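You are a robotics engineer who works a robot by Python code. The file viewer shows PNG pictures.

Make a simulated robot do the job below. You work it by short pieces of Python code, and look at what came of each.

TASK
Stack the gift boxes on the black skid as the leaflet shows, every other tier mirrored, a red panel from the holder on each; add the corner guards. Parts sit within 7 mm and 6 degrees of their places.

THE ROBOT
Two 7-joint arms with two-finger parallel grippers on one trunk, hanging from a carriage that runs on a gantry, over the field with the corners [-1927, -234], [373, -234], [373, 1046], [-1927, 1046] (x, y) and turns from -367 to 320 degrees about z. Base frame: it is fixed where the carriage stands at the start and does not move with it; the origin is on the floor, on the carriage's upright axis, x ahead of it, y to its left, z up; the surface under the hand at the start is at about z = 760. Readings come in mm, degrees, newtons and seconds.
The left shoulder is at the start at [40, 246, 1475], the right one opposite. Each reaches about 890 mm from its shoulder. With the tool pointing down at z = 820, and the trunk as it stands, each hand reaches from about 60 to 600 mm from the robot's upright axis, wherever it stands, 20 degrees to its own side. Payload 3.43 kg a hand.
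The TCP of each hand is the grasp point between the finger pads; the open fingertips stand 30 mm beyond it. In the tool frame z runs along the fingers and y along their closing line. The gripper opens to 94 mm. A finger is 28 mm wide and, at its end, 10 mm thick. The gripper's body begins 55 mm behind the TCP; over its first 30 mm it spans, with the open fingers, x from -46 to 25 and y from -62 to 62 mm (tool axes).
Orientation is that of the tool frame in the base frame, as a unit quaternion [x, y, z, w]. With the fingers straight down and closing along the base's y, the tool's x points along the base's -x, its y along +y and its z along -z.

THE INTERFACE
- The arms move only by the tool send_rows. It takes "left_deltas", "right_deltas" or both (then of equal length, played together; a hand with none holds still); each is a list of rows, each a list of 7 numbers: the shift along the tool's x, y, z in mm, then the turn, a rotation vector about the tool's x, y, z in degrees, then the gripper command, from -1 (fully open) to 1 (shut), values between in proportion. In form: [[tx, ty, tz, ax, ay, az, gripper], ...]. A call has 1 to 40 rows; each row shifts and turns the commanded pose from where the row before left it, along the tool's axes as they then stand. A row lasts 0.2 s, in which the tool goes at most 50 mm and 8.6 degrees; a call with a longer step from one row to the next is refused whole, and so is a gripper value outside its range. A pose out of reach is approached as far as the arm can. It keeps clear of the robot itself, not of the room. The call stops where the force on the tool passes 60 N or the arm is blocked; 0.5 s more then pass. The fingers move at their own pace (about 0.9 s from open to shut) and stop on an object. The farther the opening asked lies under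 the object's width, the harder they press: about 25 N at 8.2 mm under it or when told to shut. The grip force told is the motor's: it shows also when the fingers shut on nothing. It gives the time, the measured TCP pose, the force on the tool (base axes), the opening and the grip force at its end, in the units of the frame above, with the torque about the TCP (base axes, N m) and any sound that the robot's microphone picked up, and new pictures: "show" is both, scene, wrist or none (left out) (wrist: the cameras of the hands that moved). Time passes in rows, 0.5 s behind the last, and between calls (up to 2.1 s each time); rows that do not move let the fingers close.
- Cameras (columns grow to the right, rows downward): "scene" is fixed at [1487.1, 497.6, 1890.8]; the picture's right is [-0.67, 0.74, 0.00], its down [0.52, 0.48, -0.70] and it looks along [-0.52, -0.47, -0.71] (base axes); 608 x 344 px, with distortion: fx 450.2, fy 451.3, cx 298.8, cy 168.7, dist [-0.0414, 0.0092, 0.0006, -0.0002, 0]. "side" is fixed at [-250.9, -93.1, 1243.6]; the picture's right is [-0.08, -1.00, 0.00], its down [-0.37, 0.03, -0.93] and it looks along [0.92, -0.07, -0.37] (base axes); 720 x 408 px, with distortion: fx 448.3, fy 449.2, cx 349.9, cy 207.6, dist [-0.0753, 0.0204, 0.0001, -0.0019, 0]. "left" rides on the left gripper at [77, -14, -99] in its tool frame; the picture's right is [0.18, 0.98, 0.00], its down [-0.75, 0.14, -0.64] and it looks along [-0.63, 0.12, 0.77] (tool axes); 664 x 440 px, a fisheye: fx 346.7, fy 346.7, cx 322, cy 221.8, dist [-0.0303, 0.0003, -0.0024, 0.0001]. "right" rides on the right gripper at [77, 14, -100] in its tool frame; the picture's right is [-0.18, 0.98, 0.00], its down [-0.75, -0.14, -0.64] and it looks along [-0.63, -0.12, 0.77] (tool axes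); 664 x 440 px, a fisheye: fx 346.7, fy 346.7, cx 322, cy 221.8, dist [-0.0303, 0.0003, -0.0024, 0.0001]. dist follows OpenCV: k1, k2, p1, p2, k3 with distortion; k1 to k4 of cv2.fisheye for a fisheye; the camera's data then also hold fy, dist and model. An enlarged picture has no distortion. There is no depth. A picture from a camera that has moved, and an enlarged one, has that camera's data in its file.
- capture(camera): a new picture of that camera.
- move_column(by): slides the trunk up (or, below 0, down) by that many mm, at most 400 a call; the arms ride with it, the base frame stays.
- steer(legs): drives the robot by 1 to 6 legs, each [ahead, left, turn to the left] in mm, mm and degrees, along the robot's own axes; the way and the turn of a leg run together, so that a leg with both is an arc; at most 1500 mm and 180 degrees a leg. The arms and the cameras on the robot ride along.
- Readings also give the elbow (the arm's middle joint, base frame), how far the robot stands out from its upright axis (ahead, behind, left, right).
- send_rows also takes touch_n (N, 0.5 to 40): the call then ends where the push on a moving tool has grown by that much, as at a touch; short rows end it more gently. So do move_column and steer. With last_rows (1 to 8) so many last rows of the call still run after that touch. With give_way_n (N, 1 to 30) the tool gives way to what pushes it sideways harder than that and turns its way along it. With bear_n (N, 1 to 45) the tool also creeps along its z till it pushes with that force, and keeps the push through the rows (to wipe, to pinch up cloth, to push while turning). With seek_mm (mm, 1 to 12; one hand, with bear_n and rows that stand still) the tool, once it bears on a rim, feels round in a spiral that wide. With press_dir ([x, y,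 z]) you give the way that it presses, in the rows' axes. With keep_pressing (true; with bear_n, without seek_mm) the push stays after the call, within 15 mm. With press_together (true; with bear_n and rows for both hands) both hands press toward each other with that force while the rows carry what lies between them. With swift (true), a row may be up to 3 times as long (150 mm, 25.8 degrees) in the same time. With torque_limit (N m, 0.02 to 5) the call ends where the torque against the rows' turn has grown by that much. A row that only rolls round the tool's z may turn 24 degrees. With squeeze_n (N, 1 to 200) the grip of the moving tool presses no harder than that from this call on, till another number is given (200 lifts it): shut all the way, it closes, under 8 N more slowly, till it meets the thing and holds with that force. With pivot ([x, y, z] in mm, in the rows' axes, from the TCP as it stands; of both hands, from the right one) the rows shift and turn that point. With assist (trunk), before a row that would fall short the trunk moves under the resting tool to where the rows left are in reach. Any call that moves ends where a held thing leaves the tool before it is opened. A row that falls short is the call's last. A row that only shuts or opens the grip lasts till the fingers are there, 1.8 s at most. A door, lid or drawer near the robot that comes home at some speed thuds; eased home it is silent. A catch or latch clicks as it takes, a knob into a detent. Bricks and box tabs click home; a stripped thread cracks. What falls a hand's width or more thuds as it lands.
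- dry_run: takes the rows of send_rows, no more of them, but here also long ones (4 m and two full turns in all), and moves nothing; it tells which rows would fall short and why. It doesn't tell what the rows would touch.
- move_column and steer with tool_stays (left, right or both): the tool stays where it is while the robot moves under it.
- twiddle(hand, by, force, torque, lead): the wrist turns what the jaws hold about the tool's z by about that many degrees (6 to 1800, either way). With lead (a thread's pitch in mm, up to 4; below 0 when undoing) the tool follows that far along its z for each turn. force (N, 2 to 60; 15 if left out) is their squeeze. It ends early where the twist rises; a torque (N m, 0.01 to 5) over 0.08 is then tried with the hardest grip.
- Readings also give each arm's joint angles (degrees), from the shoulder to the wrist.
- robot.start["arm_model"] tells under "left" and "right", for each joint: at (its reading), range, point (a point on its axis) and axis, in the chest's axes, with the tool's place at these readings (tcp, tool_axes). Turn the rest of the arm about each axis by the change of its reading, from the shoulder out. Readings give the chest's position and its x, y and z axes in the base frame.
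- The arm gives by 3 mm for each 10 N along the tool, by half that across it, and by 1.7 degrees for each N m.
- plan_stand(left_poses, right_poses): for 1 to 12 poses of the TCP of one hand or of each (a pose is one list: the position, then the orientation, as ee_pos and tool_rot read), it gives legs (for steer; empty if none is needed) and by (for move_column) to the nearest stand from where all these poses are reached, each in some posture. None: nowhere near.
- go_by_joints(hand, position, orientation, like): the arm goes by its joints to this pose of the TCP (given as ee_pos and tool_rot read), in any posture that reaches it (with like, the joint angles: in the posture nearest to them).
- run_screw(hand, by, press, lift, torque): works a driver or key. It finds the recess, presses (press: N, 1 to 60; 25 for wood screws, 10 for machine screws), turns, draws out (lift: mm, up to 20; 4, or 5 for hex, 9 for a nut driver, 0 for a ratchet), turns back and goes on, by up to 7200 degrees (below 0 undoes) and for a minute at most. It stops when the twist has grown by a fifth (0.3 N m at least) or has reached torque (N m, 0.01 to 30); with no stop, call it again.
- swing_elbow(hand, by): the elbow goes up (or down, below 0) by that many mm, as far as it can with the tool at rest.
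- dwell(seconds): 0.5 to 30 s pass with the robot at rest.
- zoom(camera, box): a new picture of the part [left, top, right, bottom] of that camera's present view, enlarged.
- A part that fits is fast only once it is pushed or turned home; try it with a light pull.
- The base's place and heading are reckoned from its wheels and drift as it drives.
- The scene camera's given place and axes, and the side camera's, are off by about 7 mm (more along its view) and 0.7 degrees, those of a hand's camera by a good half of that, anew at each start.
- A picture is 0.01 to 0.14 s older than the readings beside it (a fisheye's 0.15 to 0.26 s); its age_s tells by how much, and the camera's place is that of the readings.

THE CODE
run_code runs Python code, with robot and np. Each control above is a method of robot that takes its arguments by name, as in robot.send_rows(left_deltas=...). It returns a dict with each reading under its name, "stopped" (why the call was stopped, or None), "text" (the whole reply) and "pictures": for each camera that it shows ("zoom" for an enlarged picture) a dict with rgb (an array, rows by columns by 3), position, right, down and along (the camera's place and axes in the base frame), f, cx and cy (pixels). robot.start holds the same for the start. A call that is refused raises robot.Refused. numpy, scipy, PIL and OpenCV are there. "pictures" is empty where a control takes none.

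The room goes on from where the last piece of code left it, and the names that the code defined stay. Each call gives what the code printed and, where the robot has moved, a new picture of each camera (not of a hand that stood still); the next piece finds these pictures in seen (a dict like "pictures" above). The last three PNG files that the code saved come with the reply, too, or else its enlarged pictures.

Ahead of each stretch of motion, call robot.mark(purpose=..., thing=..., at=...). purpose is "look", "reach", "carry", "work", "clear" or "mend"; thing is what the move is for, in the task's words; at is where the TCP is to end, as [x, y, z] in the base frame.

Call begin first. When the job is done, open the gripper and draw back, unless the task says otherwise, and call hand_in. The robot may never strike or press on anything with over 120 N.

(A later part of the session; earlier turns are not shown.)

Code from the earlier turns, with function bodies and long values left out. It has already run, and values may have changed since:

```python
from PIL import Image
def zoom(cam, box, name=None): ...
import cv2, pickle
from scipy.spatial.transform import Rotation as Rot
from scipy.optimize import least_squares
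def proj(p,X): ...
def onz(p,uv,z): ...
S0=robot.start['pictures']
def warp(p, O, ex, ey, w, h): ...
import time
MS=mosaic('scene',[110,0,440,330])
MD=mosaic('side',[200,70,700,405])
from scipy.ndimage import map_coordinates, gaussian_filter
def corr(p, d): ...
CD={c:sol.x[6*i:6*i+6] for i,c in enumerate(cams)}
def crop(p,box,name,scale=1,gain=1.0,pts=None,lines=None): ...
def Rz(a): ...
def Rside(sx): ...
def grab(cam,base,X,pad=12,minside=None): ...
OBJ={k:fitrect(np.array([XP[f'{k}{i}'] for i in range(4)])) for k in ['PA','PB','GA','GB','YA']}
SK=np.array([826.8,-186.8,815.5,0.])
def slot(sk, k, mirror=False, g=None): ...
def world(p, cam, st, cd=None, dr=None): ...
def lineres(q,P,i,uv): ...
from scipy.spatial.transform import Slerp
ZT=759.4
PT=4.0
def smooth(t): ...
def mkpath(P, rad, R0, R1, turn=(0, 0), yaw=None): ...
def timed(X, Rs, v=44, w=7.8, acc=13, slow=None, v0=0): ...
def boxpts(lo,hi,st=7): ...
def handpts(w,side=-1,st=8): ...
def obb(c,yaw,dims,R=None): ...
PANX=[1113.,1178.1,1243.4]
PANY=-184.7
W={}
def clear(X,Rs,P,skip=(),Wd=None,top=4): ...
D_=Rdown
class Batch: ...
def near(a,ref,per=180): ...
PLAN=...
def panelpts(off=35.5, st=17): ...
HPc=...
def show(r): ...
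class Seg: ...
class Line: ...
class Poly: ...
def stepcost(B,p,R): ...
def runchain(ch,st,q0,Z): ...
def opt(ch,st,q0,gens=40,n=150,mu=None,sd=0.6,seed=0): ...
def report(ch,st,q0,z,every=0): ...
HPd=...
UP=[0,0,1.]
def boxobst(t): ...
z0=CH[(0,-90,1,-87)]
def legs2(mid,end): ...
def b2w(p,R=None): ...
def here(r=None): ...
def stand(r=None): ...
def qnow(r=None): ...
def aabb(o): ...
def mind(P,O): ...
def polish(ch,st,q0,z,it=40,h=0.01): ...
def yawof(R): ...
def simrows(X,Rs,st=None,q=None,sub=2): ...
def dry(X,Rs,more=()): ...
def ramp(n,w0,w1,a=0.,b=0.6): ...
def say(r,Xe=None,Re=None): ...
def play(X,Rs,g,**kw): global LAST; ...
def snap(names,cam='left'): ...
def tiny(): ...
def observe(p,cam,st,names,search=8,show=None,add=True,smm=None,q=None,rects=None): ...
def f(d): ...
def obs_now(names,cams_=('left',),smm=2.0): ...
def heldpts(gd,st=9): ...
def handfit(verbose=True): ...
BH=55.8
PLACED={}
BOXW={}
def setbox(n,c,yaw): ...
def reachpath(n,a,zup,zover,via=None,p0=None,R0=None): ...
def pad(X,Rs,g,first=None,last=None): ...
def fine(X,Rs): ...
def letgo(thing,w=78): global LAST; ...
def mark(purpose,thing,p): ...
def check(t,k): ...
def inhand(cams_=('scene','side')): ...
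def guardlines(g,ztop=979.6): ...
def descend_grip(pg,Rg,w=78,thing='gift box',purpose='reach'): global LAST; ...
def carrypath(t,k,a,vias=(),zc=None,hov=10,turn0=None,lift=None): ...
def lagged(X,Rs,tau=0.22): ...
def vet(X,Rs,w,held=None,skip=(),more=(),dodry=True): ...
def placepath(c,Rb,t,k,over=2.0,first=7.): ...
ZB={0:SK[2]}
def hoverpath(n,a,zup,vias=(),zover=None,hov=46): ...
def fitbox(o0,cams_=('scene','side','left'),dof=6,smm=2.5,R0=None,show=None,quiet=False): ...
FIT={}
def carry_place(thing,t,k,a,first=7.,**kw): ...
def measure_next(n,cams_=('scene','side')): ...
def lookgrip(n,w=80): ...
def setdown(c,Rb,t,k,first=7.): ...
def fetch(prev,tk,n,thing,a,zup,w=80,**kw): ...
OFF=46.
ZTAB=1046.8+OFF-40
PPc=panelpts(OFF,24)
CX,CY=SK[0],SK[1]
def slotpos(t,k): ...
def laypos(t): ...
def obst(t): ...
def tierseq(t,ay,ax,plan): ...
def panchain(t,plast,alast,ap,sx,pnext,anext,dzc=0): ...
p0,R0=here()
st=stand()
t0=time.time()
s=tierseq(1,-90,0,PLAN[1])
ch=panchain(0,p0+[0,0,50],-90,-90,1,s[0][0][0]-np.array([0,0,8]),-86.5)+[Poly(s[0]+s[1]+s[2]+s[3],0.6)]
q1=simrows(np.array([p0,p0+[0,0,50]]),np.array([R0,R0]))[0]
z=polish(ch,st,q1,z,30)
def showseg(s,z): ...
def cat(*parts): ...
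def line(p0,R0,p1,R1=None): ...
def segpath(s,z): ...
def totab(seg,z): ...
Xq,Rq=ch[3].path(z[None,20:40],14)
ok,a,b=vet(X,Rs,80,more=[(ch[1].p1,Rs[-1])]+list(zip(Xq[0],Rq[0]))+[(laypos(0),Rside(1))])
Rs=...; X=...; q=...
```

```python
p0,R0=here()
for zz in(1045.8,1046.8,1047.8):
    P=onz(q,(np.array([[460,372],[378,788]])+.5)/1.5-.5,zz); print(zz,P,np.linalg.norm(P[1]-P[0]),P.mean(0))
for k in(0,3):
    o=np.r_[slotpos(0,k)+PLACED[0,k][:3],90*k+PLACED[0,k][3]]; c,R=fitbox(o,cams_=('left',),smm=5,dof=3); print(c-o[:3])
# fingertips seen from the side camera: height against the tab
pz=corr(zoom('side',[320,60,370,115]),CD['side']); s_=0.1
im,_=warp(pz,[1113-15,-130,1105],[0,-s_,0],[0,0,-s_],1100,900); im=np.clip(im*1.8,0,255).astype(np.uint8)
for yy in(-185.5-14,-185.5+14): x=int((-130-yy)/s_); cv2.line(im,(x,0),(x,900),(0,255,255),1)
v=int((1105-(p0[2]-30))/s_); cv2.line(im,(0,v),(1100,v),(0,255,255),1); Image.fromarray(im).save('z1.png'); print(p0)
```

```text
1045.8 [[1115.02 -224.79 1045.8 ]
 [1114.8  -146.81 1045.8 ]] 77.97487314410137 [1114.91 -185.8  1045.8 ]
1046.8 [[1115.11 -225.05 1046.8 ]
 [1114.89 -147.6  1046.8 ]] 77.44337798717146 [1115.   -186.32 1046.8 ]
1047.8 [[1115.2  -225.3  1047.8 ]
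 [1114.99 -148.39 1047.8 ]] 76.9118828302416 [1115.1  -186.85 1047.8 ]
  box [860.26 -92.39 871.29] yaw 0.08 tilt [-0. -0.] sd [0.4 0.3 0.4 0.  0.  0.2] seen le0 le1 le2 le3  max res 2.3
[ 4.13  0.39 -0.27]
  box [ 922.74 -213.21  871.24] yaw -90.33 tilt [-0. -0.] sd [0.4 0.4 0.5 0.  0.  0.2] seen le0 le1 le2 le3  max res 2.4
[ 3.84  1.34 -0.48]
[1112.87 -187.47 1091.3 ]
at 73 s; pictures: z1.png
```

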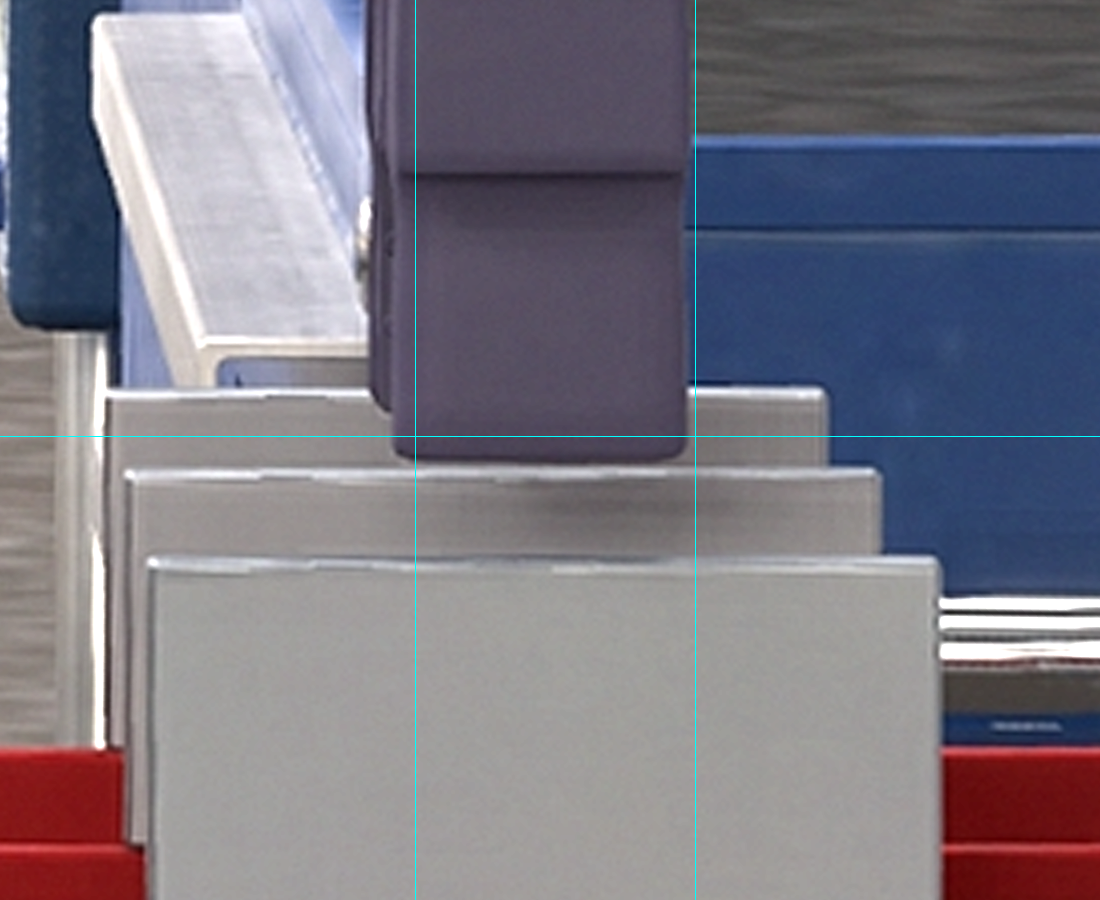

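```python
p0,R0=here(); pg=p0+[2.1,0,-36.5]
ok=descend_grip(pg,D_(-90),30); tiny()
```

```text
t 75.2 stop None p [1114.2 -185.9 1054.6] yaw -90.50 F [0.2, -0.9, 0.2] T [-0.03, 0.02, 0.01] w 30.3 gf 0.1 q [30, 96, -72, 76, -50, 14, -107] chest z 1475.2 | off [-0.8  1.6 -0.2] rot [ 0.16 -0.32 -0.5 ] left joints allow a turn about the tool's z of: [60.0, -280.0] stops so far: 1, the hardest at 68 N
t 75.9 stop None p [1114.3 -185.5 1056.7] yaw -90.17 F [-0.9, 0.2, 0.8] T [-0.09, 0.12, -0.03] w 4.9 gf 24.4 q [30, 96, -72, 76, -51, 15, -107] chest z 1475.2 left joints allow a turn about the tool's z of: [60.0, -280.0] stops so far: 1, the hardest at 68 N
at 76 s; pictures: scene, left, side
```

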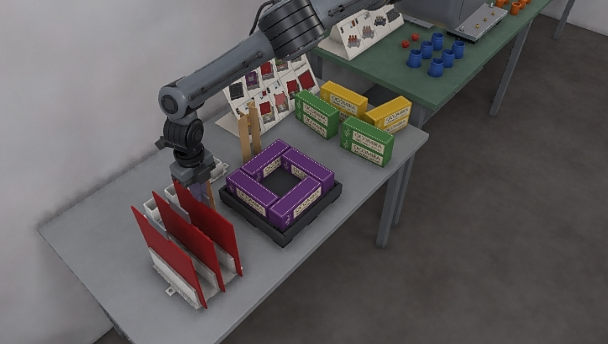

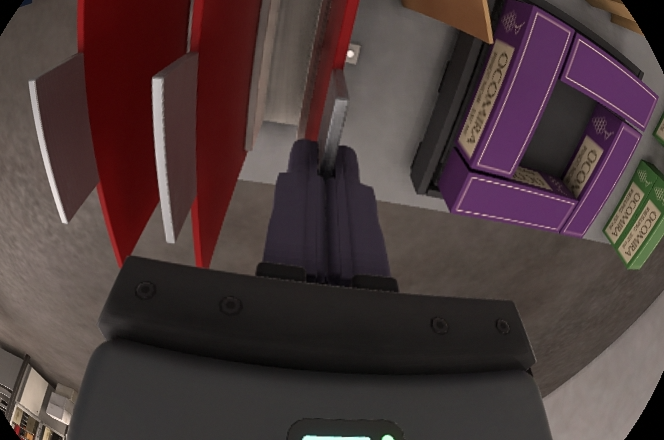

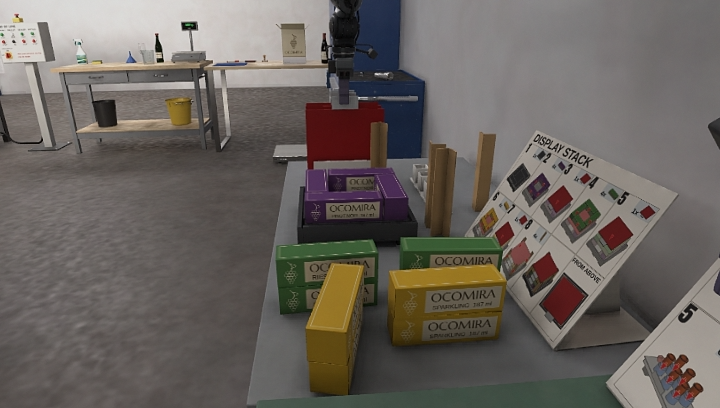

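```python
def meanF(X,Rs,g,n=3,**kw):
    X=np.vstack([X]+[X[-1:]]*n); Rs=np.concatenate([Rs]+[Rs[-1:]]*n); return play(X,Rs,g,**kw)
p0,R0=here(); X,Rs=timed(*line(p0,R0,p0+[0,0,45]),v=14,acc=6)
mark('carry','red panel',laypos(0)); r=play(X,Rs,1.0)
zoom('left',[270,60,390,200],'z1.png')
pz=corr(zoom('side',[295,50,400,170]),CD['side']); Image.fromarray(np.clip(pz['rgb']*1.6,0,255).astype(np.uint8)).save('z2.png')
```

```text
t 77.6 stop None p [1112.  -187.  1101.1] yaw -90.17 F [-0.6, -0.1, -2.5] T [-0.01, 0.01, 0.01] w 4.9 gf 25.6 q [31, 101, -68, 80, -55, 15, -107] chest z 1475.2 | off [-2.3 -1.5 -0.6] rot [-0.   -0.16 -0.  ] left joints allow a turn about the tool's z of: [70.0, -280.0] stops so far: 1, the hardest at 68 N
at 78 s; pictures: scene, left, side, z1.png, z2.png
```

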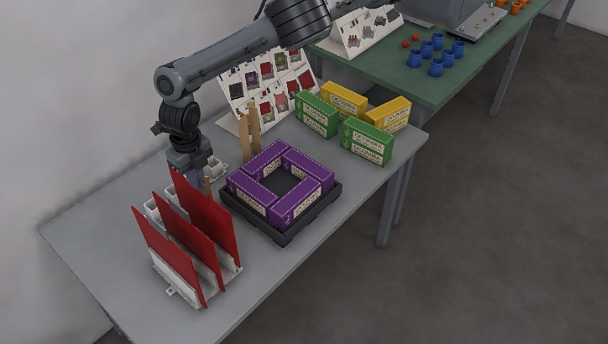

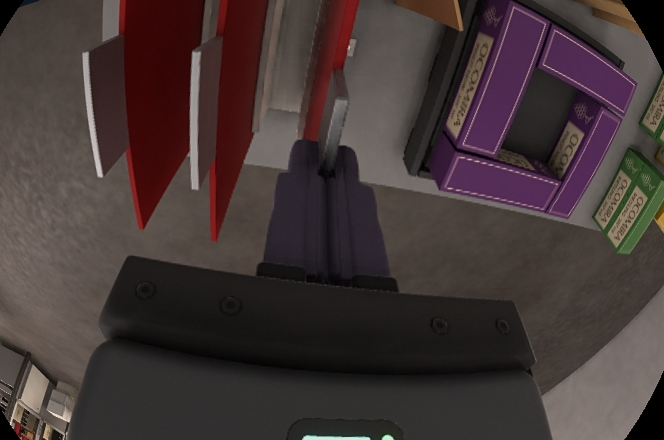

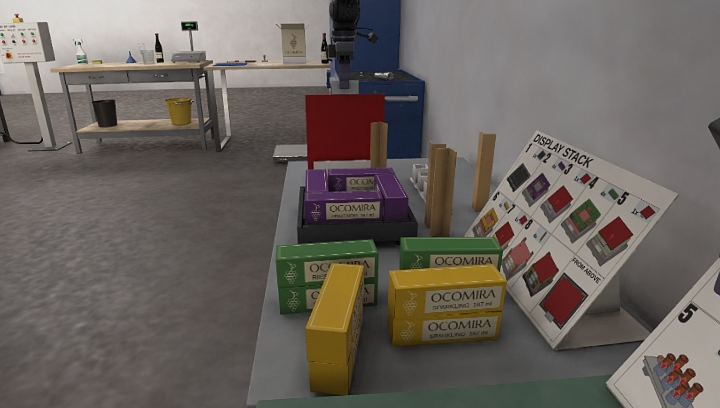

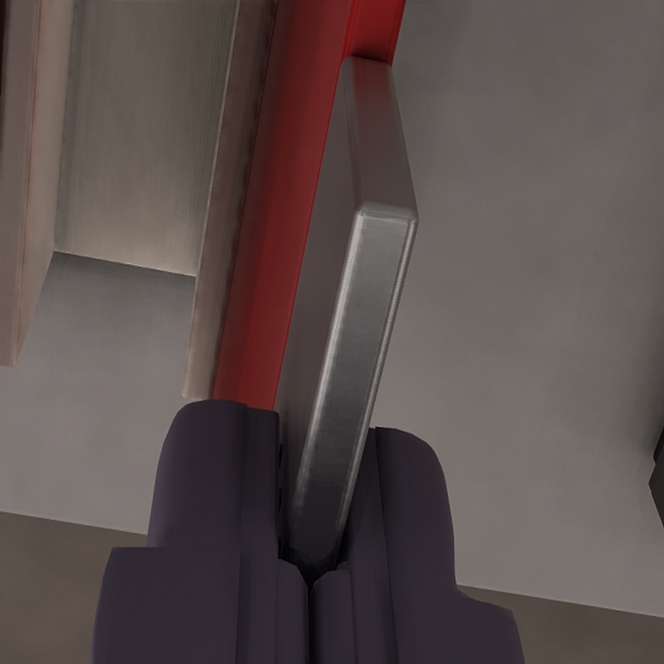

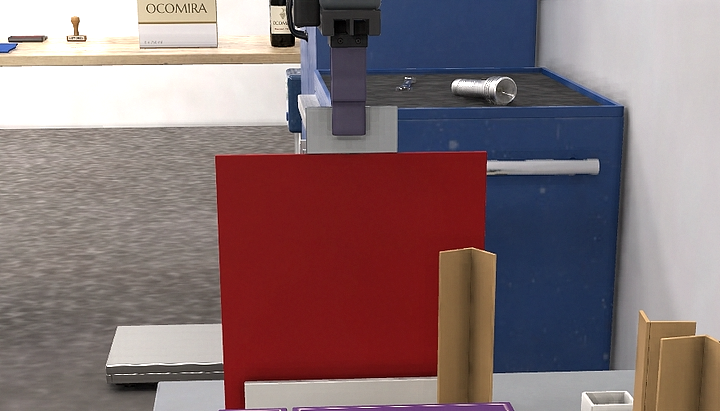

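```python
del W['pan0']; PANP=np.vstack([boxpts([-119.5,-2,OFF],[119.5,2,OFF+239],9)])
p0,R0=here(); sg=ch[3]; zs=z[20:40]
Xs,Rss=segpath(sg,zs); Xs=Xs+(np.r_[(p0-sg.p0)[:2],0])*(1-smooth(np.linspace(0,1,len(Xs))*2.5))[:,None]
full=cat(line(p0,R0,Xs[0],Rss[0]),(Xs,Rss))
X,Rs=timed(*full,v=36,w=6,acc=8,slow=(40,14,30,12)); ok,a,b=vet(X,Rs,5,PANP,skip=['holder'],more=[(laypos(0),Rside(1)),(laypos(0)+[0,34,0],Rside(1))])
F=lagged(X,Rs); Q=np.einsum('nij,mj->nmi',F[1],PANP)+F[0][:,None]; low=Q[...,2].min(1); i=np.argmax(low>847); print('leaving slot: x spread',np.ptp(Q[:i+1][Q[:i+1,:,2]<846][:,0]),'TCP',F[0][i])
icut=int(np.argmax(-full[1][:,2,2]<0.5)); print(full[0][icut],full[1][icut][:,2])
if ok and min(b.values())>20:
    X,Rs=timed(full[0][:icut+1],full[1][:icut+1],v=36,w=6,acc=8,slow=(40,14,0,36)); r=play(X,Rs,1.0); REST=(full[0][icut:],full[1][icut:])
tiny()
```

```text
43 rows end [-47, 16, 4, 56, 33, 78, -43] err 0.2 cam 133 mar J1:11 J2min 16 jstep 17 links T00:93
 hand [('T00', 25.2, '0.99'), ('T01', 48.3, 'lag0.73'), ('pan1', 56.5, '0.00'), ('T03', 70.2, '0.74')]
 held [('T03', 28.7, 'lag0.25'), ('GB', 30.0, '0.82'), ('T02', 30.0, '0.99'), ('T01', 30.1, '0.99'), ('T00', 30.2, '0.99'), ('G3', 36.6, '0.85')]
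  every row is in reach
leaving slot: x spread 5.017097434016932 TCP [1112.01 -186.61 1132.46]
[ 926.57  -66.25 1074.58] [-0.87 -0.01 -0.5 ]
t 82.4 stop None p [ 930.5  -66.1 1073.3] yaw -89.55 F [-0.2, 0.2, -2.2] T [0.04, -0.39, -0.02] w 4.9 gf 24.7 q [22, 94, -86, 75, -61, 74, -128] chest z 1472.2 | off [ 3.93  0.13 -1.27] rot [-0.03 -0.21 -0.15] left joints allow a turn about the tool's z of: [130.0, -300.0] stops so far: 1, the hardest at 68 N
at 82 s; pictures: scene, left, side
```

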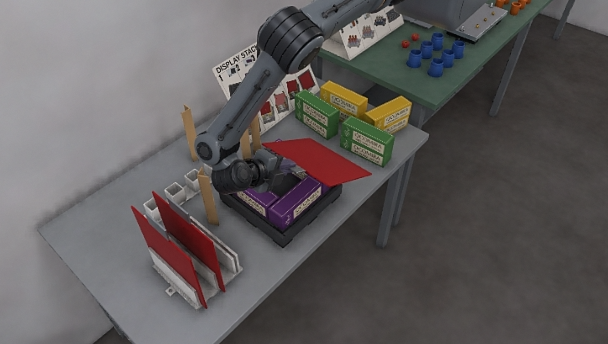

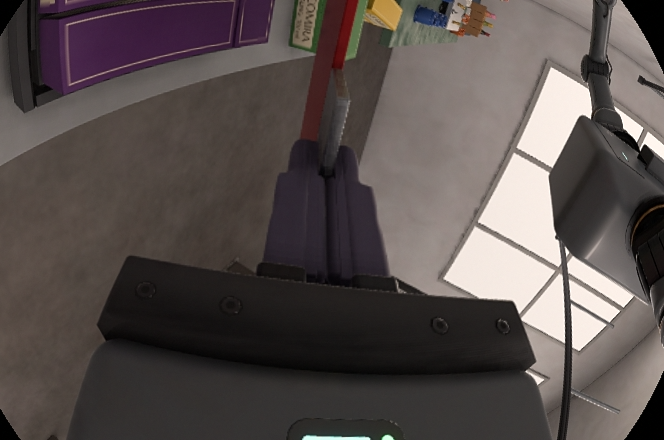

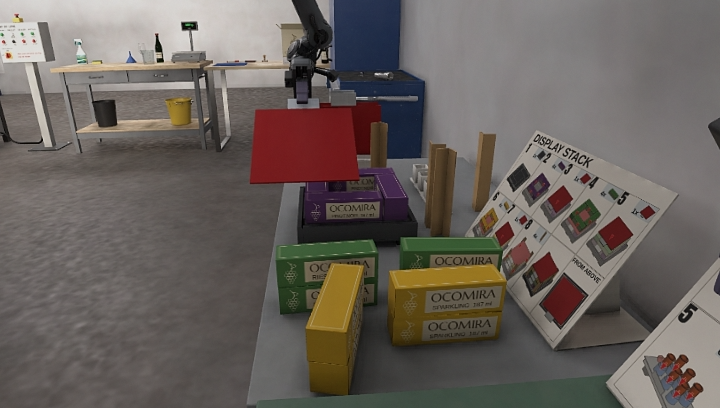

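```python
from scipy.spatial import ConvexHull
PS=239.
def pancorners(c,R): return c+np.array([[x,y,z] for x in(-PS/2,PS/2) for y in(-PS/2,PS/2) for z in(-PT/2,PT/2)])@R.T
def edgepts(q,a,b,outw,srch,chan,n=40,mincon=25):
    # inside -> outside transition of the map 'chan' along a projected edge
    L=np.linalg.norm(b-a); d=(b-a)/L; nn=np.array([-d[1],d[0]]); nn*=np.sign(nn@outw); s=np.arange(-srch-3,srch+3.01,0.25); H,Wd_=chan.shape; P=[]
    for t in np.linspace(0.04,0.96,n):
        c=a+(b-a)*t
        if not(6<c[0]<Wd_-6 and 6<c[1]<H-6): continue
        pr=np.mean([map_coordinates(chan,[(c+d*k)[1]+s*nn[1],(c+d*k)[0]+s*nn[0]],order=1,mode='nearest') for k in(-1,0,1)],0); w=8
        con=pr[:-2*w]-pr[2*w:]; con=np.where(pr[:-2*w]>mincon*0.8,con,0); con=np.where(pr[2*w:]<np.maximum(0.3*pr[:-2*w],0),con,0); i=int(np.argmax(con))
        if con[i]<mincon: continue
        seg=pr[i:i+2*w+1]; g=np.maximum(-np.diff(seg),0)**2; P.append((t*L,(g*(s[i:i+2*w]+0.125)).sum()/g.sum()))
    if len(P)<6: return None
    P=np.array(P); best=None
    for i in range(0,len(P),2):
        for j in range(i+3,len(P),2):
            m=(P[j,1]-P[i,1])/(P[j,0]-P[i,0]); r=np.abs(P[:,1]-P[i,1]-m*(P[:,0]-P[i,0]))<0.5
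            if abs(m)*L<2*srch and (best is None or r.sum()>best.sum()): best=r
    if best is None or best.sum()<6: return None
    P=P[best]; m,c0=np.polyfit(P[:,0],P[:,1],1); return np.array([a+d*x+nn*(m*x+c0) for x in(P[0,0],P[-1,0])]),len(P)/n
def fitpanel(c0,R0,smm=8,show=False,cams_=('scene','side'),flat=False):
    x=np.zeros(6); pose=lambda x:(c0+x[:3],Rot.from_rotvec(np.radians(x[3:])).as_matrix()@R0); pics=[]
    for cam in cams_:
        p=grab(cam,world(S0[cam],cam,0),pancorners(c0,R0),pad=8); q=world(p,cam,0); f_=q['rgb'].astype(np.float32); pics.append((cam,q,f_[...,0]-1.25*f_[...,1]-0.9*f_[...,2]))
    for rnd in range(3):
        ob=[]; C=pancorners(*pose(x))
        for cam,q,chan in pics:
            uv=proj(q,C); hv=ConvexHull(uv).vertices; ppm=q['f']/np.linalg.norm(c0-q['position'])
            for i,j in zip(hv,np.roll(hv,-1)):
                if np.linalg.norm(C[i]-C[j])<100: continue
                e=edgepts(q,uv[i],uv[j],(uv[i]+uv[j])/2-uv.mean(0),(smm,2.5,1.5)[rnd]*ppm,chan,mincon=18)
                if e: ob.append((cam,q,i,j,e[0],e[1]))
        def f(x):
            C=pancorners(*pose(x)); return np.concatenate([lineres(q,np.array([C[i],C[j]]*2),0,uv)*np.linalg.norm(c0-q['position'])*np.sqrt(w)/0.2 for cam,q,i,j,uv,w in ob]+[x/([8,8,.3,.05,.05,3] if flat else [8,8,8,3,3,3])])
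        so=least_squares(f,x,loss='soft_l1',f_scale=1.5); x=so.x
    sd=np.sqrt(np.diag(np.linalg.inv(so.jac.T@so.jac))); c,R=pose(x); FIT.update(sd=sd,res=np.abs(so.fun).max(),n=len(ob))
    print('  panel',c.round(2),'d',x.round(2),'sd',sd.round(1),'edges',[(o[0][:2],round(o[5],1)) for o in ob],'res',FIT['res'].round(1))
    if show:
        for j,(cam,q,chan) in enumerate(pics):
            im=np.clip(q['rgb']*1.4,0,255).astype(np.uint8)
            for o in ob:
                if o[0]==cam: cv2.line(im,*[tuple((u*16).astype(int)) for u in o[4]],(0,255,0),1,cv2.LINE_AA,4)
            for u in proj(q,pancorners(c,R)): cv2.circle(im,tuple((u*16).astype(int)),30,(0,255,255),1,cv2.LINE_AA,4)
            Image.fromarray(im).save(f'z{j+1}.png')
    return c,R
TP=np.array([[1,0,0],[0,0,-1],[0,1,0.]]).T*1.0   # panel axes in the tool frame
TP=Rside(1).T
def heldpanel(**kw):
    p0,R0=here(); c,R=fitpanel(p0+R0@[0,0,OFF+PS/2],R0@TP,**kw); print('  in hand',R0.T@(c-p0),np.degrees(Rot.from_matrix(R0.T@R@TP.T).as_rotvec())); return c,R
c,R=heldpanel(show=True)
p0,R0=here(); Xr=REST[0]+(p0-REST[0][0])*(1-smooth(np.linspace(0,1,len(REST[0]))*2))[:,None]; X,Rs=timed(Xr,REST[1],v=36,w=6,acc=8,slow=(0,14,30,12))
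vet(X,Rs,5,PANP,more=[(laypos(0),Rside(1)),(laypos(0)+[0,34,0],Rside(1))])
B=Batch(np.array([stand()]),qnow()[None]); B.log=[]
for p_,R_ in zip(X,Rs): stepcost(B,p_[None],R_[None]); stepcost(B,p_[None],R_[None])
print(np.array(B.log)[1::4,:7].round(0))
```

```text
panel [786.05 -66.87 986.78] d [-1.42  0.13 -3.28 -0.08 -0.4   0.07] sd [0.2 0.1 0.1 0.  0.  0.1] edges [('sc', 0.3), ('sc', 0.9), ('sc', 1.0), ('sc', 0.9), ('si', 0.3), ('si', 1.0), ('si', 1.0), ('si', 0.7)] res 2.3
  in hand [ -0.13  -2.12 168.37] [0.4  0.11 0.04]
28 rows end [-49, 16, 7, 59, 23, 78, -52] err 0.0 cam 132 mar J1:9 J2min 16 jstep 15 links T00:93
 hand [('T00', 25.2, '0.98'), ('T01', 48.3, 'lag0.61'), ('T03', 70.2, '0.53'), ('skid', 71.0, '0.98')]
 held [('GB', 29.9, '0.66'), ('T02', 30.0, '0.98'), ('T03', 30.0, '0.98'), ('T01', 30.1, '0.98'), ('T00', 30.2, '0.98'), ('G2', 36.6, 'lag0.56')]
  every row is in reach
[[  22.   93.  -87.   75.  -61.   74. -129.]
 [  21.   92.  -87.   75.  -61.   75. -129.]
 [  19.   88.  -90.   77.  -52.   77. -122.]
 [   3.   83.  -81.   81.  -23.   78.  -99.]
 [ -25.   77.  -59.   81.    3.   76.  -78.]
 [ -42.   69.  -42.   79.   17.   75.  -67.]
 [ -51.   60.  -30.   76.   23.   74.  -62.]
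 [ -55.   50.  -22.   74.   26.   74.  -58.]
 [ -57.   40.  -14.   71.   28.   75.  -55.]
 [ -56.   32.   -7.   68.   29.   75.  -52.]
 [ -55.   27.   -4.   66.   29.   75.  -50.]
 [ -54.   24.   -1.   65.   29.   76.  -50.]
 [ -53.   21.    1.   64.   29.   76.  -49.]
 [ -51.   18.    4.   62.   29.   77.  -48.]
 [ -49.   16.    5.   59.   28.   78.  -47.]]
at 82 s; pictures: scene, side, z1.png, z2.png
```

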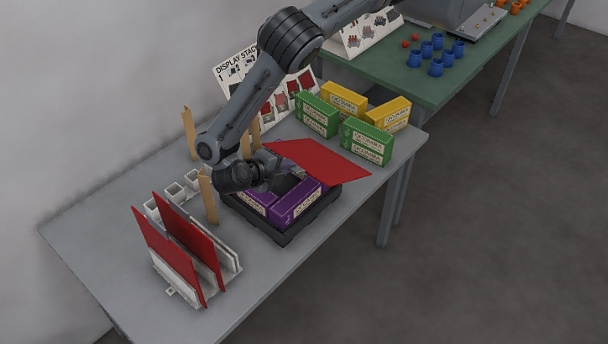

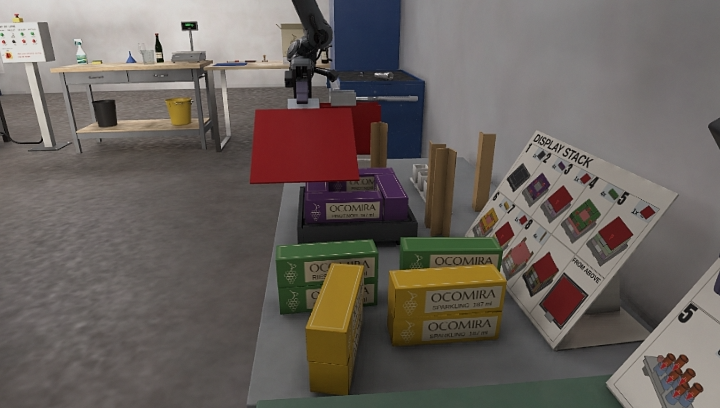

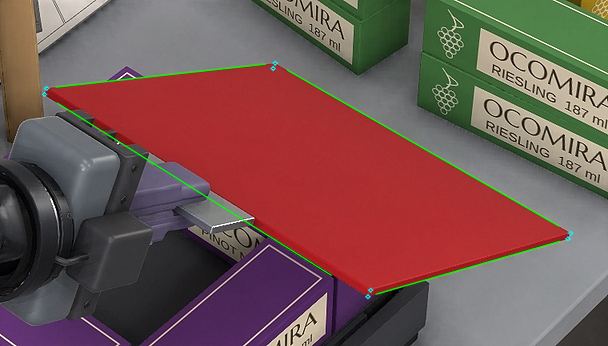

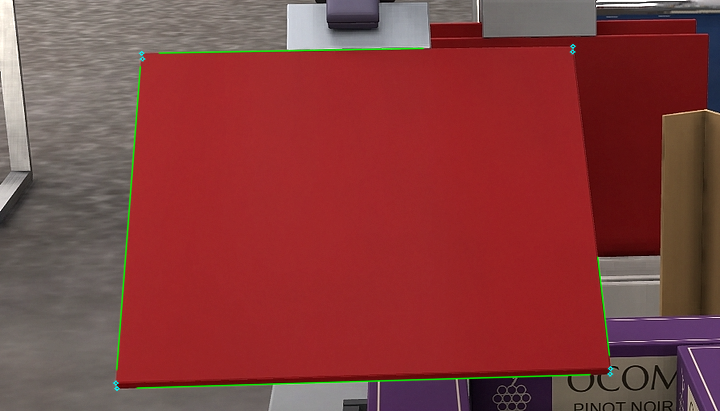

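```python
def timedq(X,Rs,v=40,w=7,acc=10,jmax=8.5,slow=None,q=None,st=None):
    # like timed, but also keeps each joint's step small
    B=Batch(np.array([st or stand()]),(qnow() if q is None else q)[None]); Q=[]
    idx=np.unique(np.r_[np.arange(0,len(X),4),len(X)-1])
    for i in idx: B.at(X[i][None],Rs[i][None]); Q.append(B.Q[0].copy())
    Q=np.stack([np.interp(np.arange(len(X)),idx,np.array(Q)[:,j]) for j in range(7)],1); dq=np.abs(np.diff(Q,axis=0)).max(1)
    dx=np.linalg.norm(np.diff(X,axis=0),axis=1); rr=Rot.from_matrix(Rs); dr=np.degrees((rr[:-1].inv()*rr[1:]).magnitude())
    ds=np.maximum(np.maximum(np.maximum(dx,dr*v/w),dq*v/jmax),1e-6); s=np.r_[0,np.cumsum(ds)]; sx=np.r_[0,np.cumsum(dx)]; lim=np.full(len(s),float(v))
    if slow: lim[sx<slow[0]]=slow[1]; m=sx>sx[-1]-slow[2]; lim[m]=np.minimum(lim[m],slow[3])
    tv=np.diff(X,axis=0)/ds[:,None]; k=gaussian_filter(np.linalg.norm(np.diff(tv,axis=0),axis=1)/(0.5*(ds[1:]+ds[:-1])),2); lim[1:-1]=np.minimum(lim[1:-1],np.sqrt(1.6*acc/np.maximum(k,1e-6))); lim[0]=lim[-1]=1.
    for i in range(1,len(s)): lim[i]=min(lim[i],np.sqrt(lim[i-1]**2+2*acc*ds[i-1]))
    for i in range(len(s)-2,-1,-1): lim[i]=min(lim[i],np.sqrt(lim[i+1]**2+2*acc*ds[i]))
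    tt=np.r_[0,np.cumsum(2*ds/(lim[1:]+lim[:-1]))]; n=int(np.ceil(tt[-1])); si=np.minimum(np.interp(np.linspace(0,tt[-1],n+1),tt,s),s[-1])
    return np.stack([np.interp(si,s,X[:,j]) for j in range(3)],1),Slerp(s,rr)(si).as_matrix()
X,Rs=timedq(Xr,REST[1],v=38,w=6.5,acc=9,slow=(0,14,20,14)); ok,a,b=vet(X,Rs,5,PANP)
if ok and min(b.values())>24:
    r=play(X,Rs,1.0); c,R=heldpanel(show=True); print('to target',np.r_[CX,CY,laypos(0)[2]]-c)
```

```text
27 rows end [-49, 16, 7, 60, 22, 78, -52] err 0.1 cam 131 mar J1:9 J2min 16 jstep 9 links T00:93
 hand [('T00', 25.2, '0.98'), ('T01', 48.3, 'lag0.68'), ('T03', 70.2, '0.49'), ('skid', 71.0, '0.98')]
 held [('GB', 30.0, '0.68'), ('T02', 30.0, '0.98'), ('T03', 30.0, '0.98'), ('T01', 30.1, '0.98'), ('T00', 30.2, '0.98'), ('G2', 36.5, 'lag0.64')]
  every row is in reach
t 89.0 stop None p [826.3 -17.9 903. ] yaw -0.17 F [-1.1, -0.2, -3.3] T [0.48, 0.02, 0.03] w 4.9 gf 24.9 q [-48, 17, 3, 57, 35, 78, -42] chest z 1472.3 | off [-0.77  1.67 -0.75] rot [ 0.08 -0.16 -0.17] left joints allow a turn about the tool's z of: [150.0, -320.0] stops so far: 1, the hardest at 68 N
  panel [ 827.43 -180.64  899.38] d [ 1.62  2.76 -3.39  0.57  0.02  0.01] sd [0.1 0.1 0.1 0.  0.  0. ] edges [('sc', 1.0), ('sc', 1.0), ('sc', 0.7), ('sc', 1.0), ('si', 1.0), ('si', 1.0), ('si', 0.7), ('si', 0.9)] res 3.1
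  in hand [  1.6   -3.4  162.74] [ 0.57  0.01 -0.02]
to target [ -0.35  -4.43 -25.63]
at 89 s; pictures: scene, left, side, z1.png, z2.png
```

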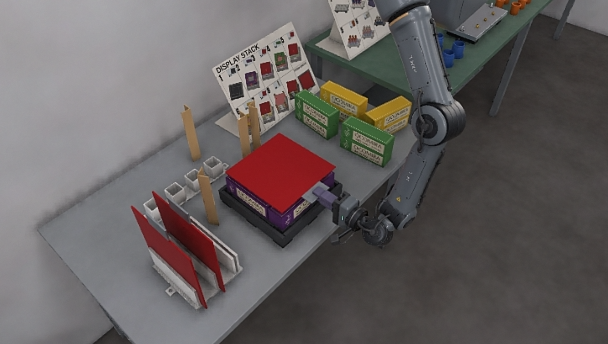

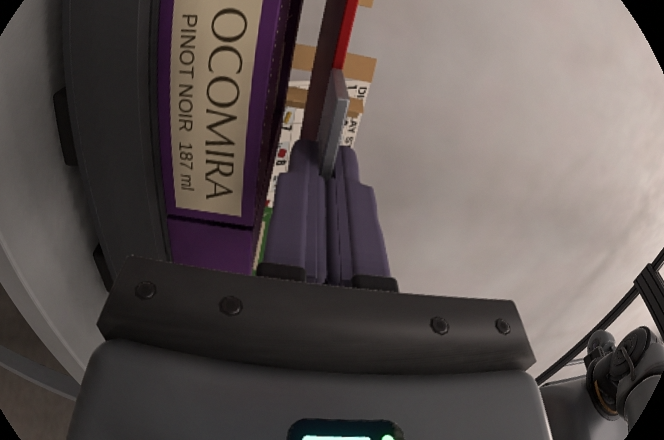

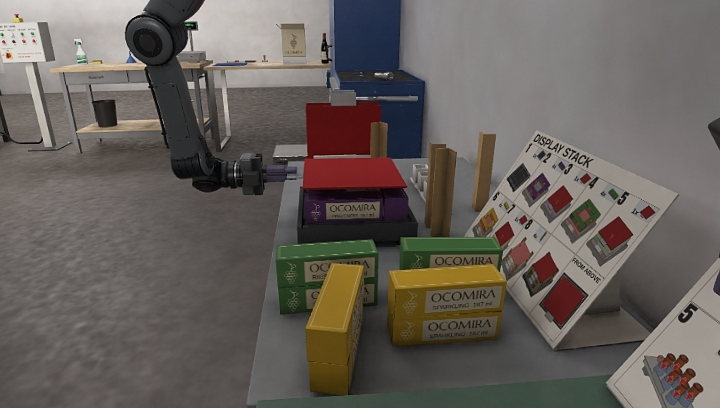

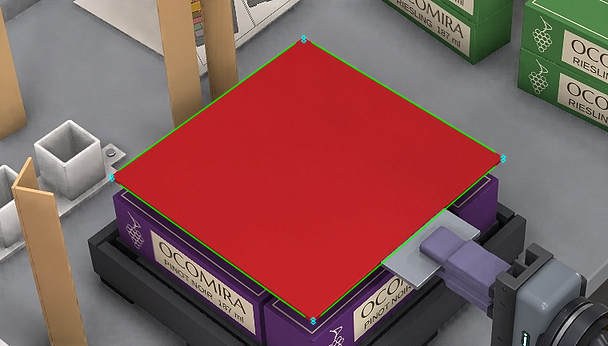

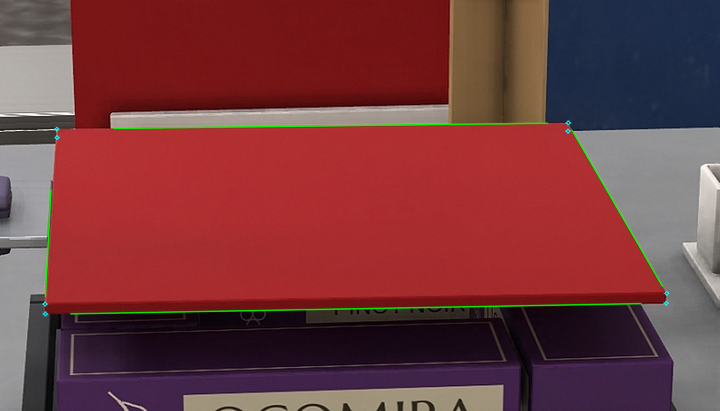

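```python
for PT,PS in[(4,239),(5,239),(5,239.7),(5,238.4)]:
    print(PT,PS); c_,R_=fitpanel(c,R,smm=2.5)
tiny()
```

```text
4 239
  panel [ 827.48 -180.67  899.48] d [ 0.05 -0.02  0.11 -0.    0.01  0.01] sd [0.1 0.1 0.1 0.  0.  0. ] edges [('sc', 1.0), ('sc', 1.0), ('sc', 0.7), ('sc', 1.0), ('si', 1.0), ('si', 1.0), ('si', 0.7), ('si', 0.9)] res 3.1
5 239
  panel [ 827.47 -180.57  899.47] d [ 0.04  0.08  0.09  0.08  0.11 -0.  ] sd [0.2 0.1 0.1 0.1 0.1 0.1] edges [('sc', 1.0), ('sc', 1.0), ('sc', 0.7), ('sc', 1.0), ('si', 1.0), ('si', 1.0), ('si', 0.7), ('si', 0.9)] res 2.9
5 239.7
  panel [ 827.42 -180.59  899.41] d [-0.    0.05  0.03  0.23  0.05  0.05] sd [0.2 0.2 0.1 0.1 0.1 0.1] edges [('sc', 1.0), ('sc', 1.0), ('sc', 0.7), ('sc', 1.0), ('si', 1.0), ('si', 1.0), ('si', 0.7), ('si', 0.9)] res 5.2
5 238.4
  panel [ 827.49 -180.68  899.42] d [ 0.06 -0.04  0.04 -0.    0.13 -0.03] sd [0.1 0.1 0.1 0.  0.  0. ] edges [('sc', 1.0), ('sc', 1.0), ('sc', 0.6), ('sc', 1.0), ('si', 1.0), ('si', 1.0), ('si', 0.6), ('si', 0.9)] res 4.1
at 89 s; pictures: none, as the robot has not moved
```

```python
PT=4.8; PS=238.8
def laydown(c,R,t):
    p0,R0=here(); tgt=np.array([CX,CY,ZB[t]+BH+PT/2]); dR=Rot.from_euler('x',0.15,degrees=True).as_matrix()@Rz(SK[3])@R.T
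    p1=tgt+dR@(p0-c)-[0,0,2.0]; h=p0[2]-p1[2]; X,Rs=mkpath([p0,p1+[0,0,h*0.6],p1],[(h*0.3,h*0.2)],R0,dR@R0,turn=(0,h*0.4)); X,Rs=timed(X,Rs,v=5,acc=4,slow=(0,5,7,2))
    r=play(X,Rs,1.0,touch_n=4); c,R=fitpanel(tgt,np.eye(3),smm=4); return c,R
c,R=laydown(c,R,0); tiny()
```

```text
t 91.6 stop stopped in row 9 (left hand): the force on the tool changed by as much as was asked; the commanded pose now lies on the row's line, as far along as the tool got p [824.3 -23.8 874.9] yaw 0.15 F [-0.9, -0.2, 1.6] T [0.24, -0.02, -0.04] w 4.9 gf 24.9 q [-40, 15, 5, 46, 32, 84, -44] chest z 1472.3 | off [-1.19 -1.5   0.55] rot [-0.39  0.02  0.16] left joints allow a turn about the tool's z of: [130.0, -260.0] stops so far: 1, the hardest at 68 N stopped in row 9 (left hand): the force on the tool changed by as much as was asked; the commanded pose now lies on the row's line, as far along as the tool got
  panel [ 827.77 -186.35  875.06] d [ 0.69 -1.28  0.91 -0.46 -0.01  0.22] sd [0.1 0.1 0.1 0.1 0.1 0. ] edges [('sc', 1.0), ('sc', 1.0), ('sc', 0.7), ('sc', 1.0), ('si', 1.0), ('si', 0.7), ('si', 0.7), ('si', 0.9)] res 3.6
at 92 s; pictures: scene, left, side
```

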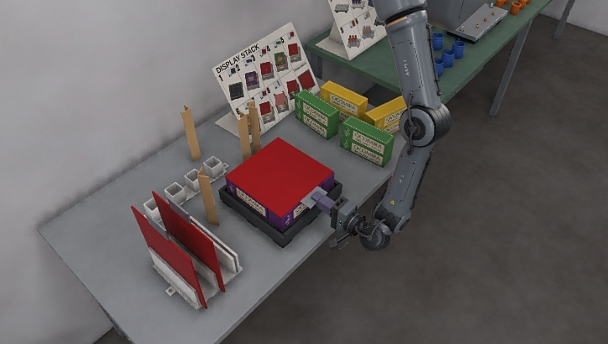

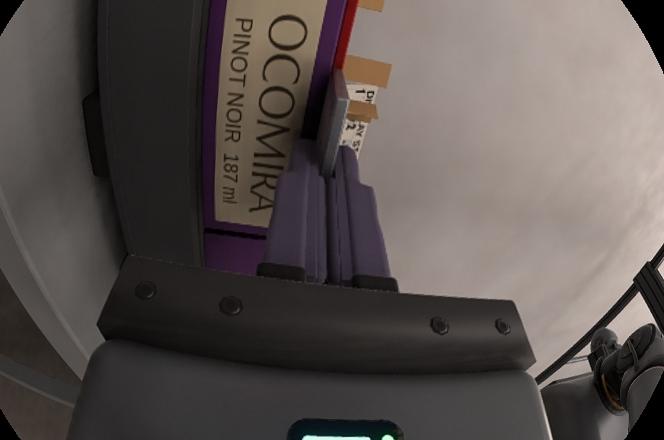

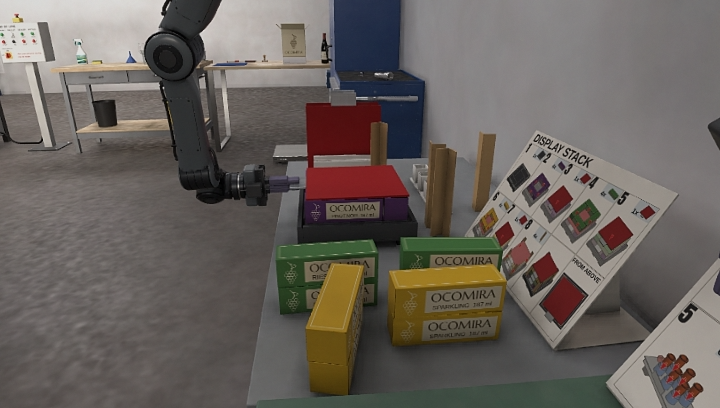

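```python
MSc=corr(MS,CD['scene']); MDc=corr(MD,CD['side']); s_=0.125; ims=[]
for sx_,sy_ in[(1,1),(-1,1),(1,-1),(-1,-1)]:
    im,_=warp(MSc,[CX+sx_*70,CY+sy_*70,SK[2]],[sx_*s_,0,0],[0,sy_*s_,0],640,640); im=np.clip(im*3.0,0,255).astype(np.uint8)
    for v in(80,90,100,110,120,130,140):
        x=int((v-70)/s_); cv2.line(im,(x,0),(x,14),(255,0,0),1); cv2.line(im,(0,x),(14,x),(255,0,0),1); cv2.putText(im,str(v),(x-12,28),0,0.4,(255,255,0)); cv2.putText(im,str(v),(16,x+4),0,0.4,(255,255,0))
    ims.append(im)
Image.fromarray(np.vstack([np.hstack(ims[:2]),np.hstack(ims[2:])])).save('z1.png')
```

```text
at 92 s; pictures: z1.png
```

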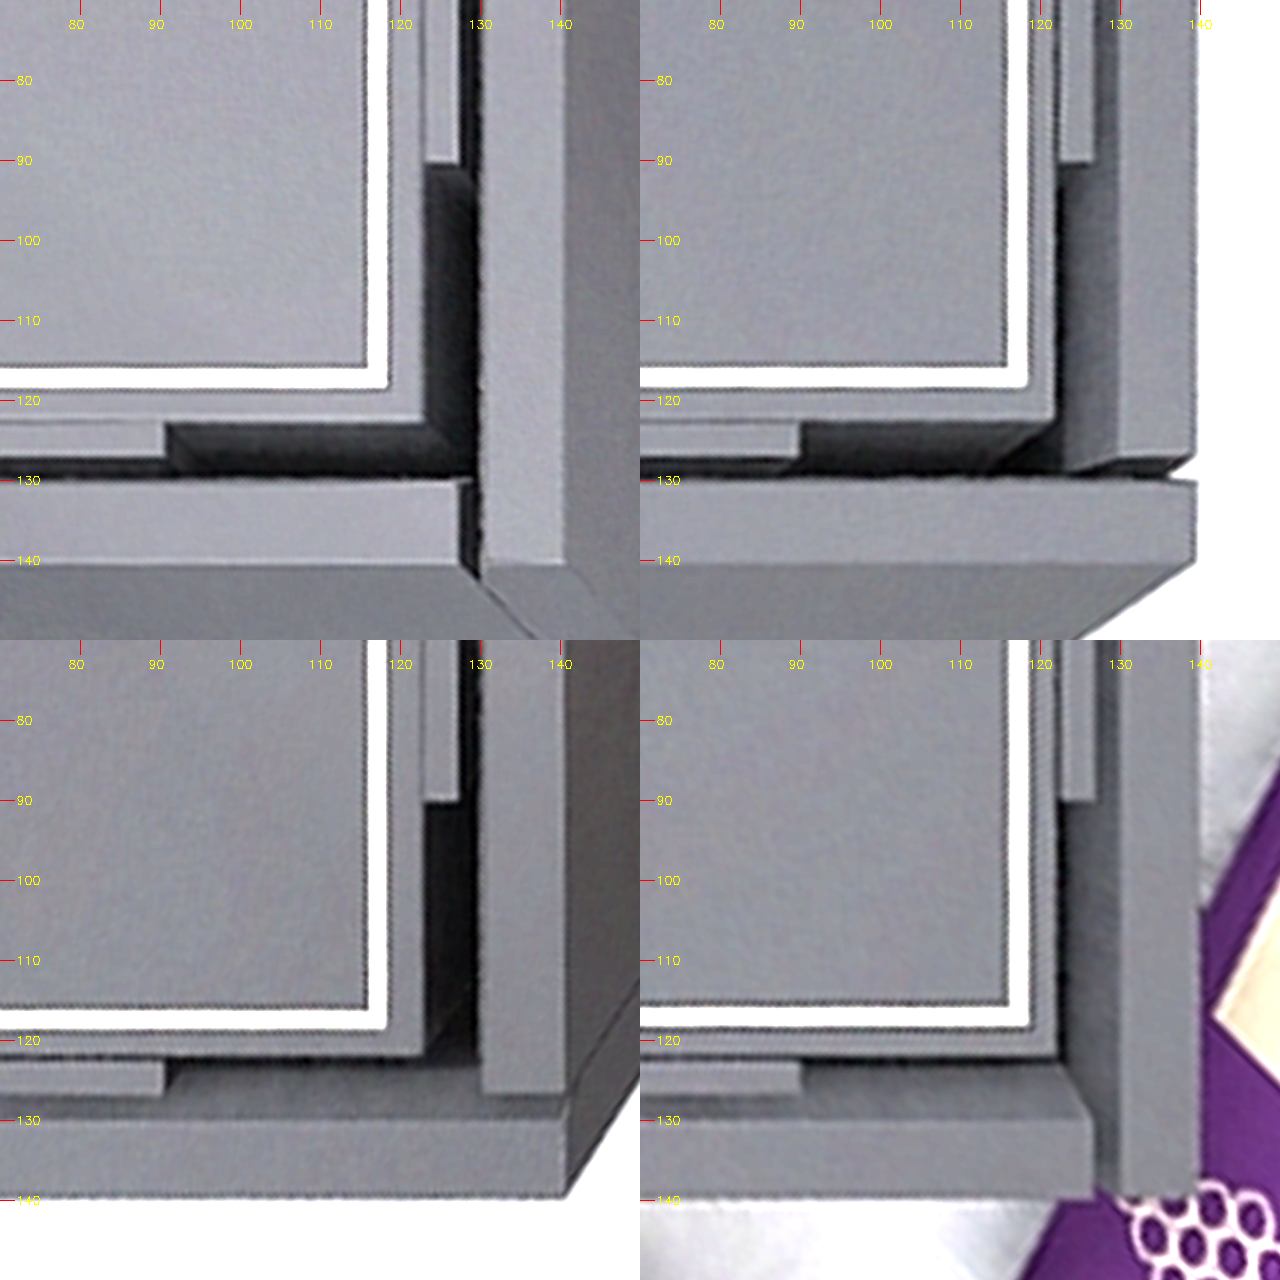

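```python
ZB[1]=ZB[0]+BH+PT
def setpanel(t,c): W[f'P{t}']=[obb(c,0,[239,239,5]),obb(np.array(c)+[0,139.5,0],0,[80,40,5])]
setpanel(0,[CX,CY-1,ZB[1]-PT/2])
def retreat_chain(t,n,a,plan):
    p0,R0=here(); o=BOXW[n]; s=tierseq(t+1,-90,0,plan); ph=np.array([o[0],o[1],o[2]+46]); lay=laypos(t)
    O=obst(t)+[obb([827,-45,lay[2]],0,[80,40,8])]+sum([W[k] for k in('GA','GB','YA','YB') if k in W],[])
    return [Line(p0,p0+[0,32,0],R0),Seg(p0+[0,32,0],R0,[0,1,0],ph,D_(near(o[3],a)),UP,HPd,O,l0=15,l1=30,need=(28,8,14),ns=30),Poly(sum(s,[])[1:],0.6)]
measure_next('GB'); ch2=retreat_chain(0,'GB',-90,PLAN[1]); st=stand()
z2=opt(ch2,st,qnow(),gens=12,n=100,mu=z[40:60],sd=0.2); z2=polish(ch2,st,qnow(),z2,20); report(ch2,st,qnow(),z2); showseg(ch2[1],z2)
def fromlay(ch2,z2):
    p0,R0=here(); return timedq(*cat(line(p0,R0,ch2[1].p0,ch2[1].R0),segpath(ch2[1],z2)),v=42,w=7.5,acc=12,slow=(28,16,15,16))
X,Rs=fromlay(ch2,z2); vet(X,Rs,30); print(clear(X[6:],Rs[6:],handpts(80))); tiny()
```

```text
box [ 470.13 -106.86  869.83] yaw 93.47 tilt [-0.  0.] sd [0.1 0.1 0.1 0.  0.  0.1] seen sc0 sc1 sc2 sc3 si0 si1 si2 si3  max res 1.4
Line 2 end [-40, 13, 8, 40, 30, 90, -44] err 0.0 cam 172.0 mar J6:25 J2min 13.0 
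Seg 65 end [46, 23, -116, 116, -68, -55, 3] err 0.1 cam 132.0 mar J5:16 J2min 13.0 L 407 ang 176 cl 21
Poly 63 end [65, 76, -114, 124, -49, -30, -55] err 0.1 cam 129.0 mar J5:8 J2min 14.0 
[[ 824.31    8.2   874.9     0.     -1.      0.01    1.      0.     -0.  ]
 [ 804.89   27.87  877.49   -0.19   -0.98   -0.      0.98   -0.19    0.06]
 [ 760.05   26.1   883.52   -0.55   -0.83   -0.06    0.82   -0.55    0.16]
 [ 709.43   12.18  890.47   -0.8    -0.59   -0.1     0.57   -0.8     0.19]
 [ 662.74   -7.6   897.43   -0.91   -0.41   -0.12    0.39   -0.91    0.13]
 [ 619.67  -29.95  905.09   -0.93   -0.26   -0.24    0.27   -0.96   -0.  ]
 [ 579.63  -52.06  913.84   -0.85   -0.04   -0.52    0.18   -0.96   -0.22]
 [ 542.4   -72.41  922.45   -0.6     0.22   -0.77    0.15   -0.91   -0.38]
 [ 508.1   -89.75  929.2    -0.31    0.27   -0.91    0.15   -0.93   -0.33]
 [ 481.1  -102.13  929.48   -0.08    0.11   -0.99    0.11   -0.99   -0.12]
 [ 470.13 -106.86  915.83    0.     -0.     -1.      0.06   -1.      0.  ]]
35 rows end [44, 24, -114, 116, -69, -56, 1] err 0.1 cam 130 mar J5:15 J2min 14 jstep 9 links P0:29
 hand [('P0', 2.6, 'lag0.39'), ('T00', 11.2, '0.00'), ('T01', 11.8, '0.45'), ('GB', 16.0, '0.99')]
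  every row is in reach
[('P0', (3.3, 8)), ('T01', (12.1, 11)), ('T00', (12.2, 10)), ('YB', (16.2, 29))]
at 92 s; pictures: scene, side
```

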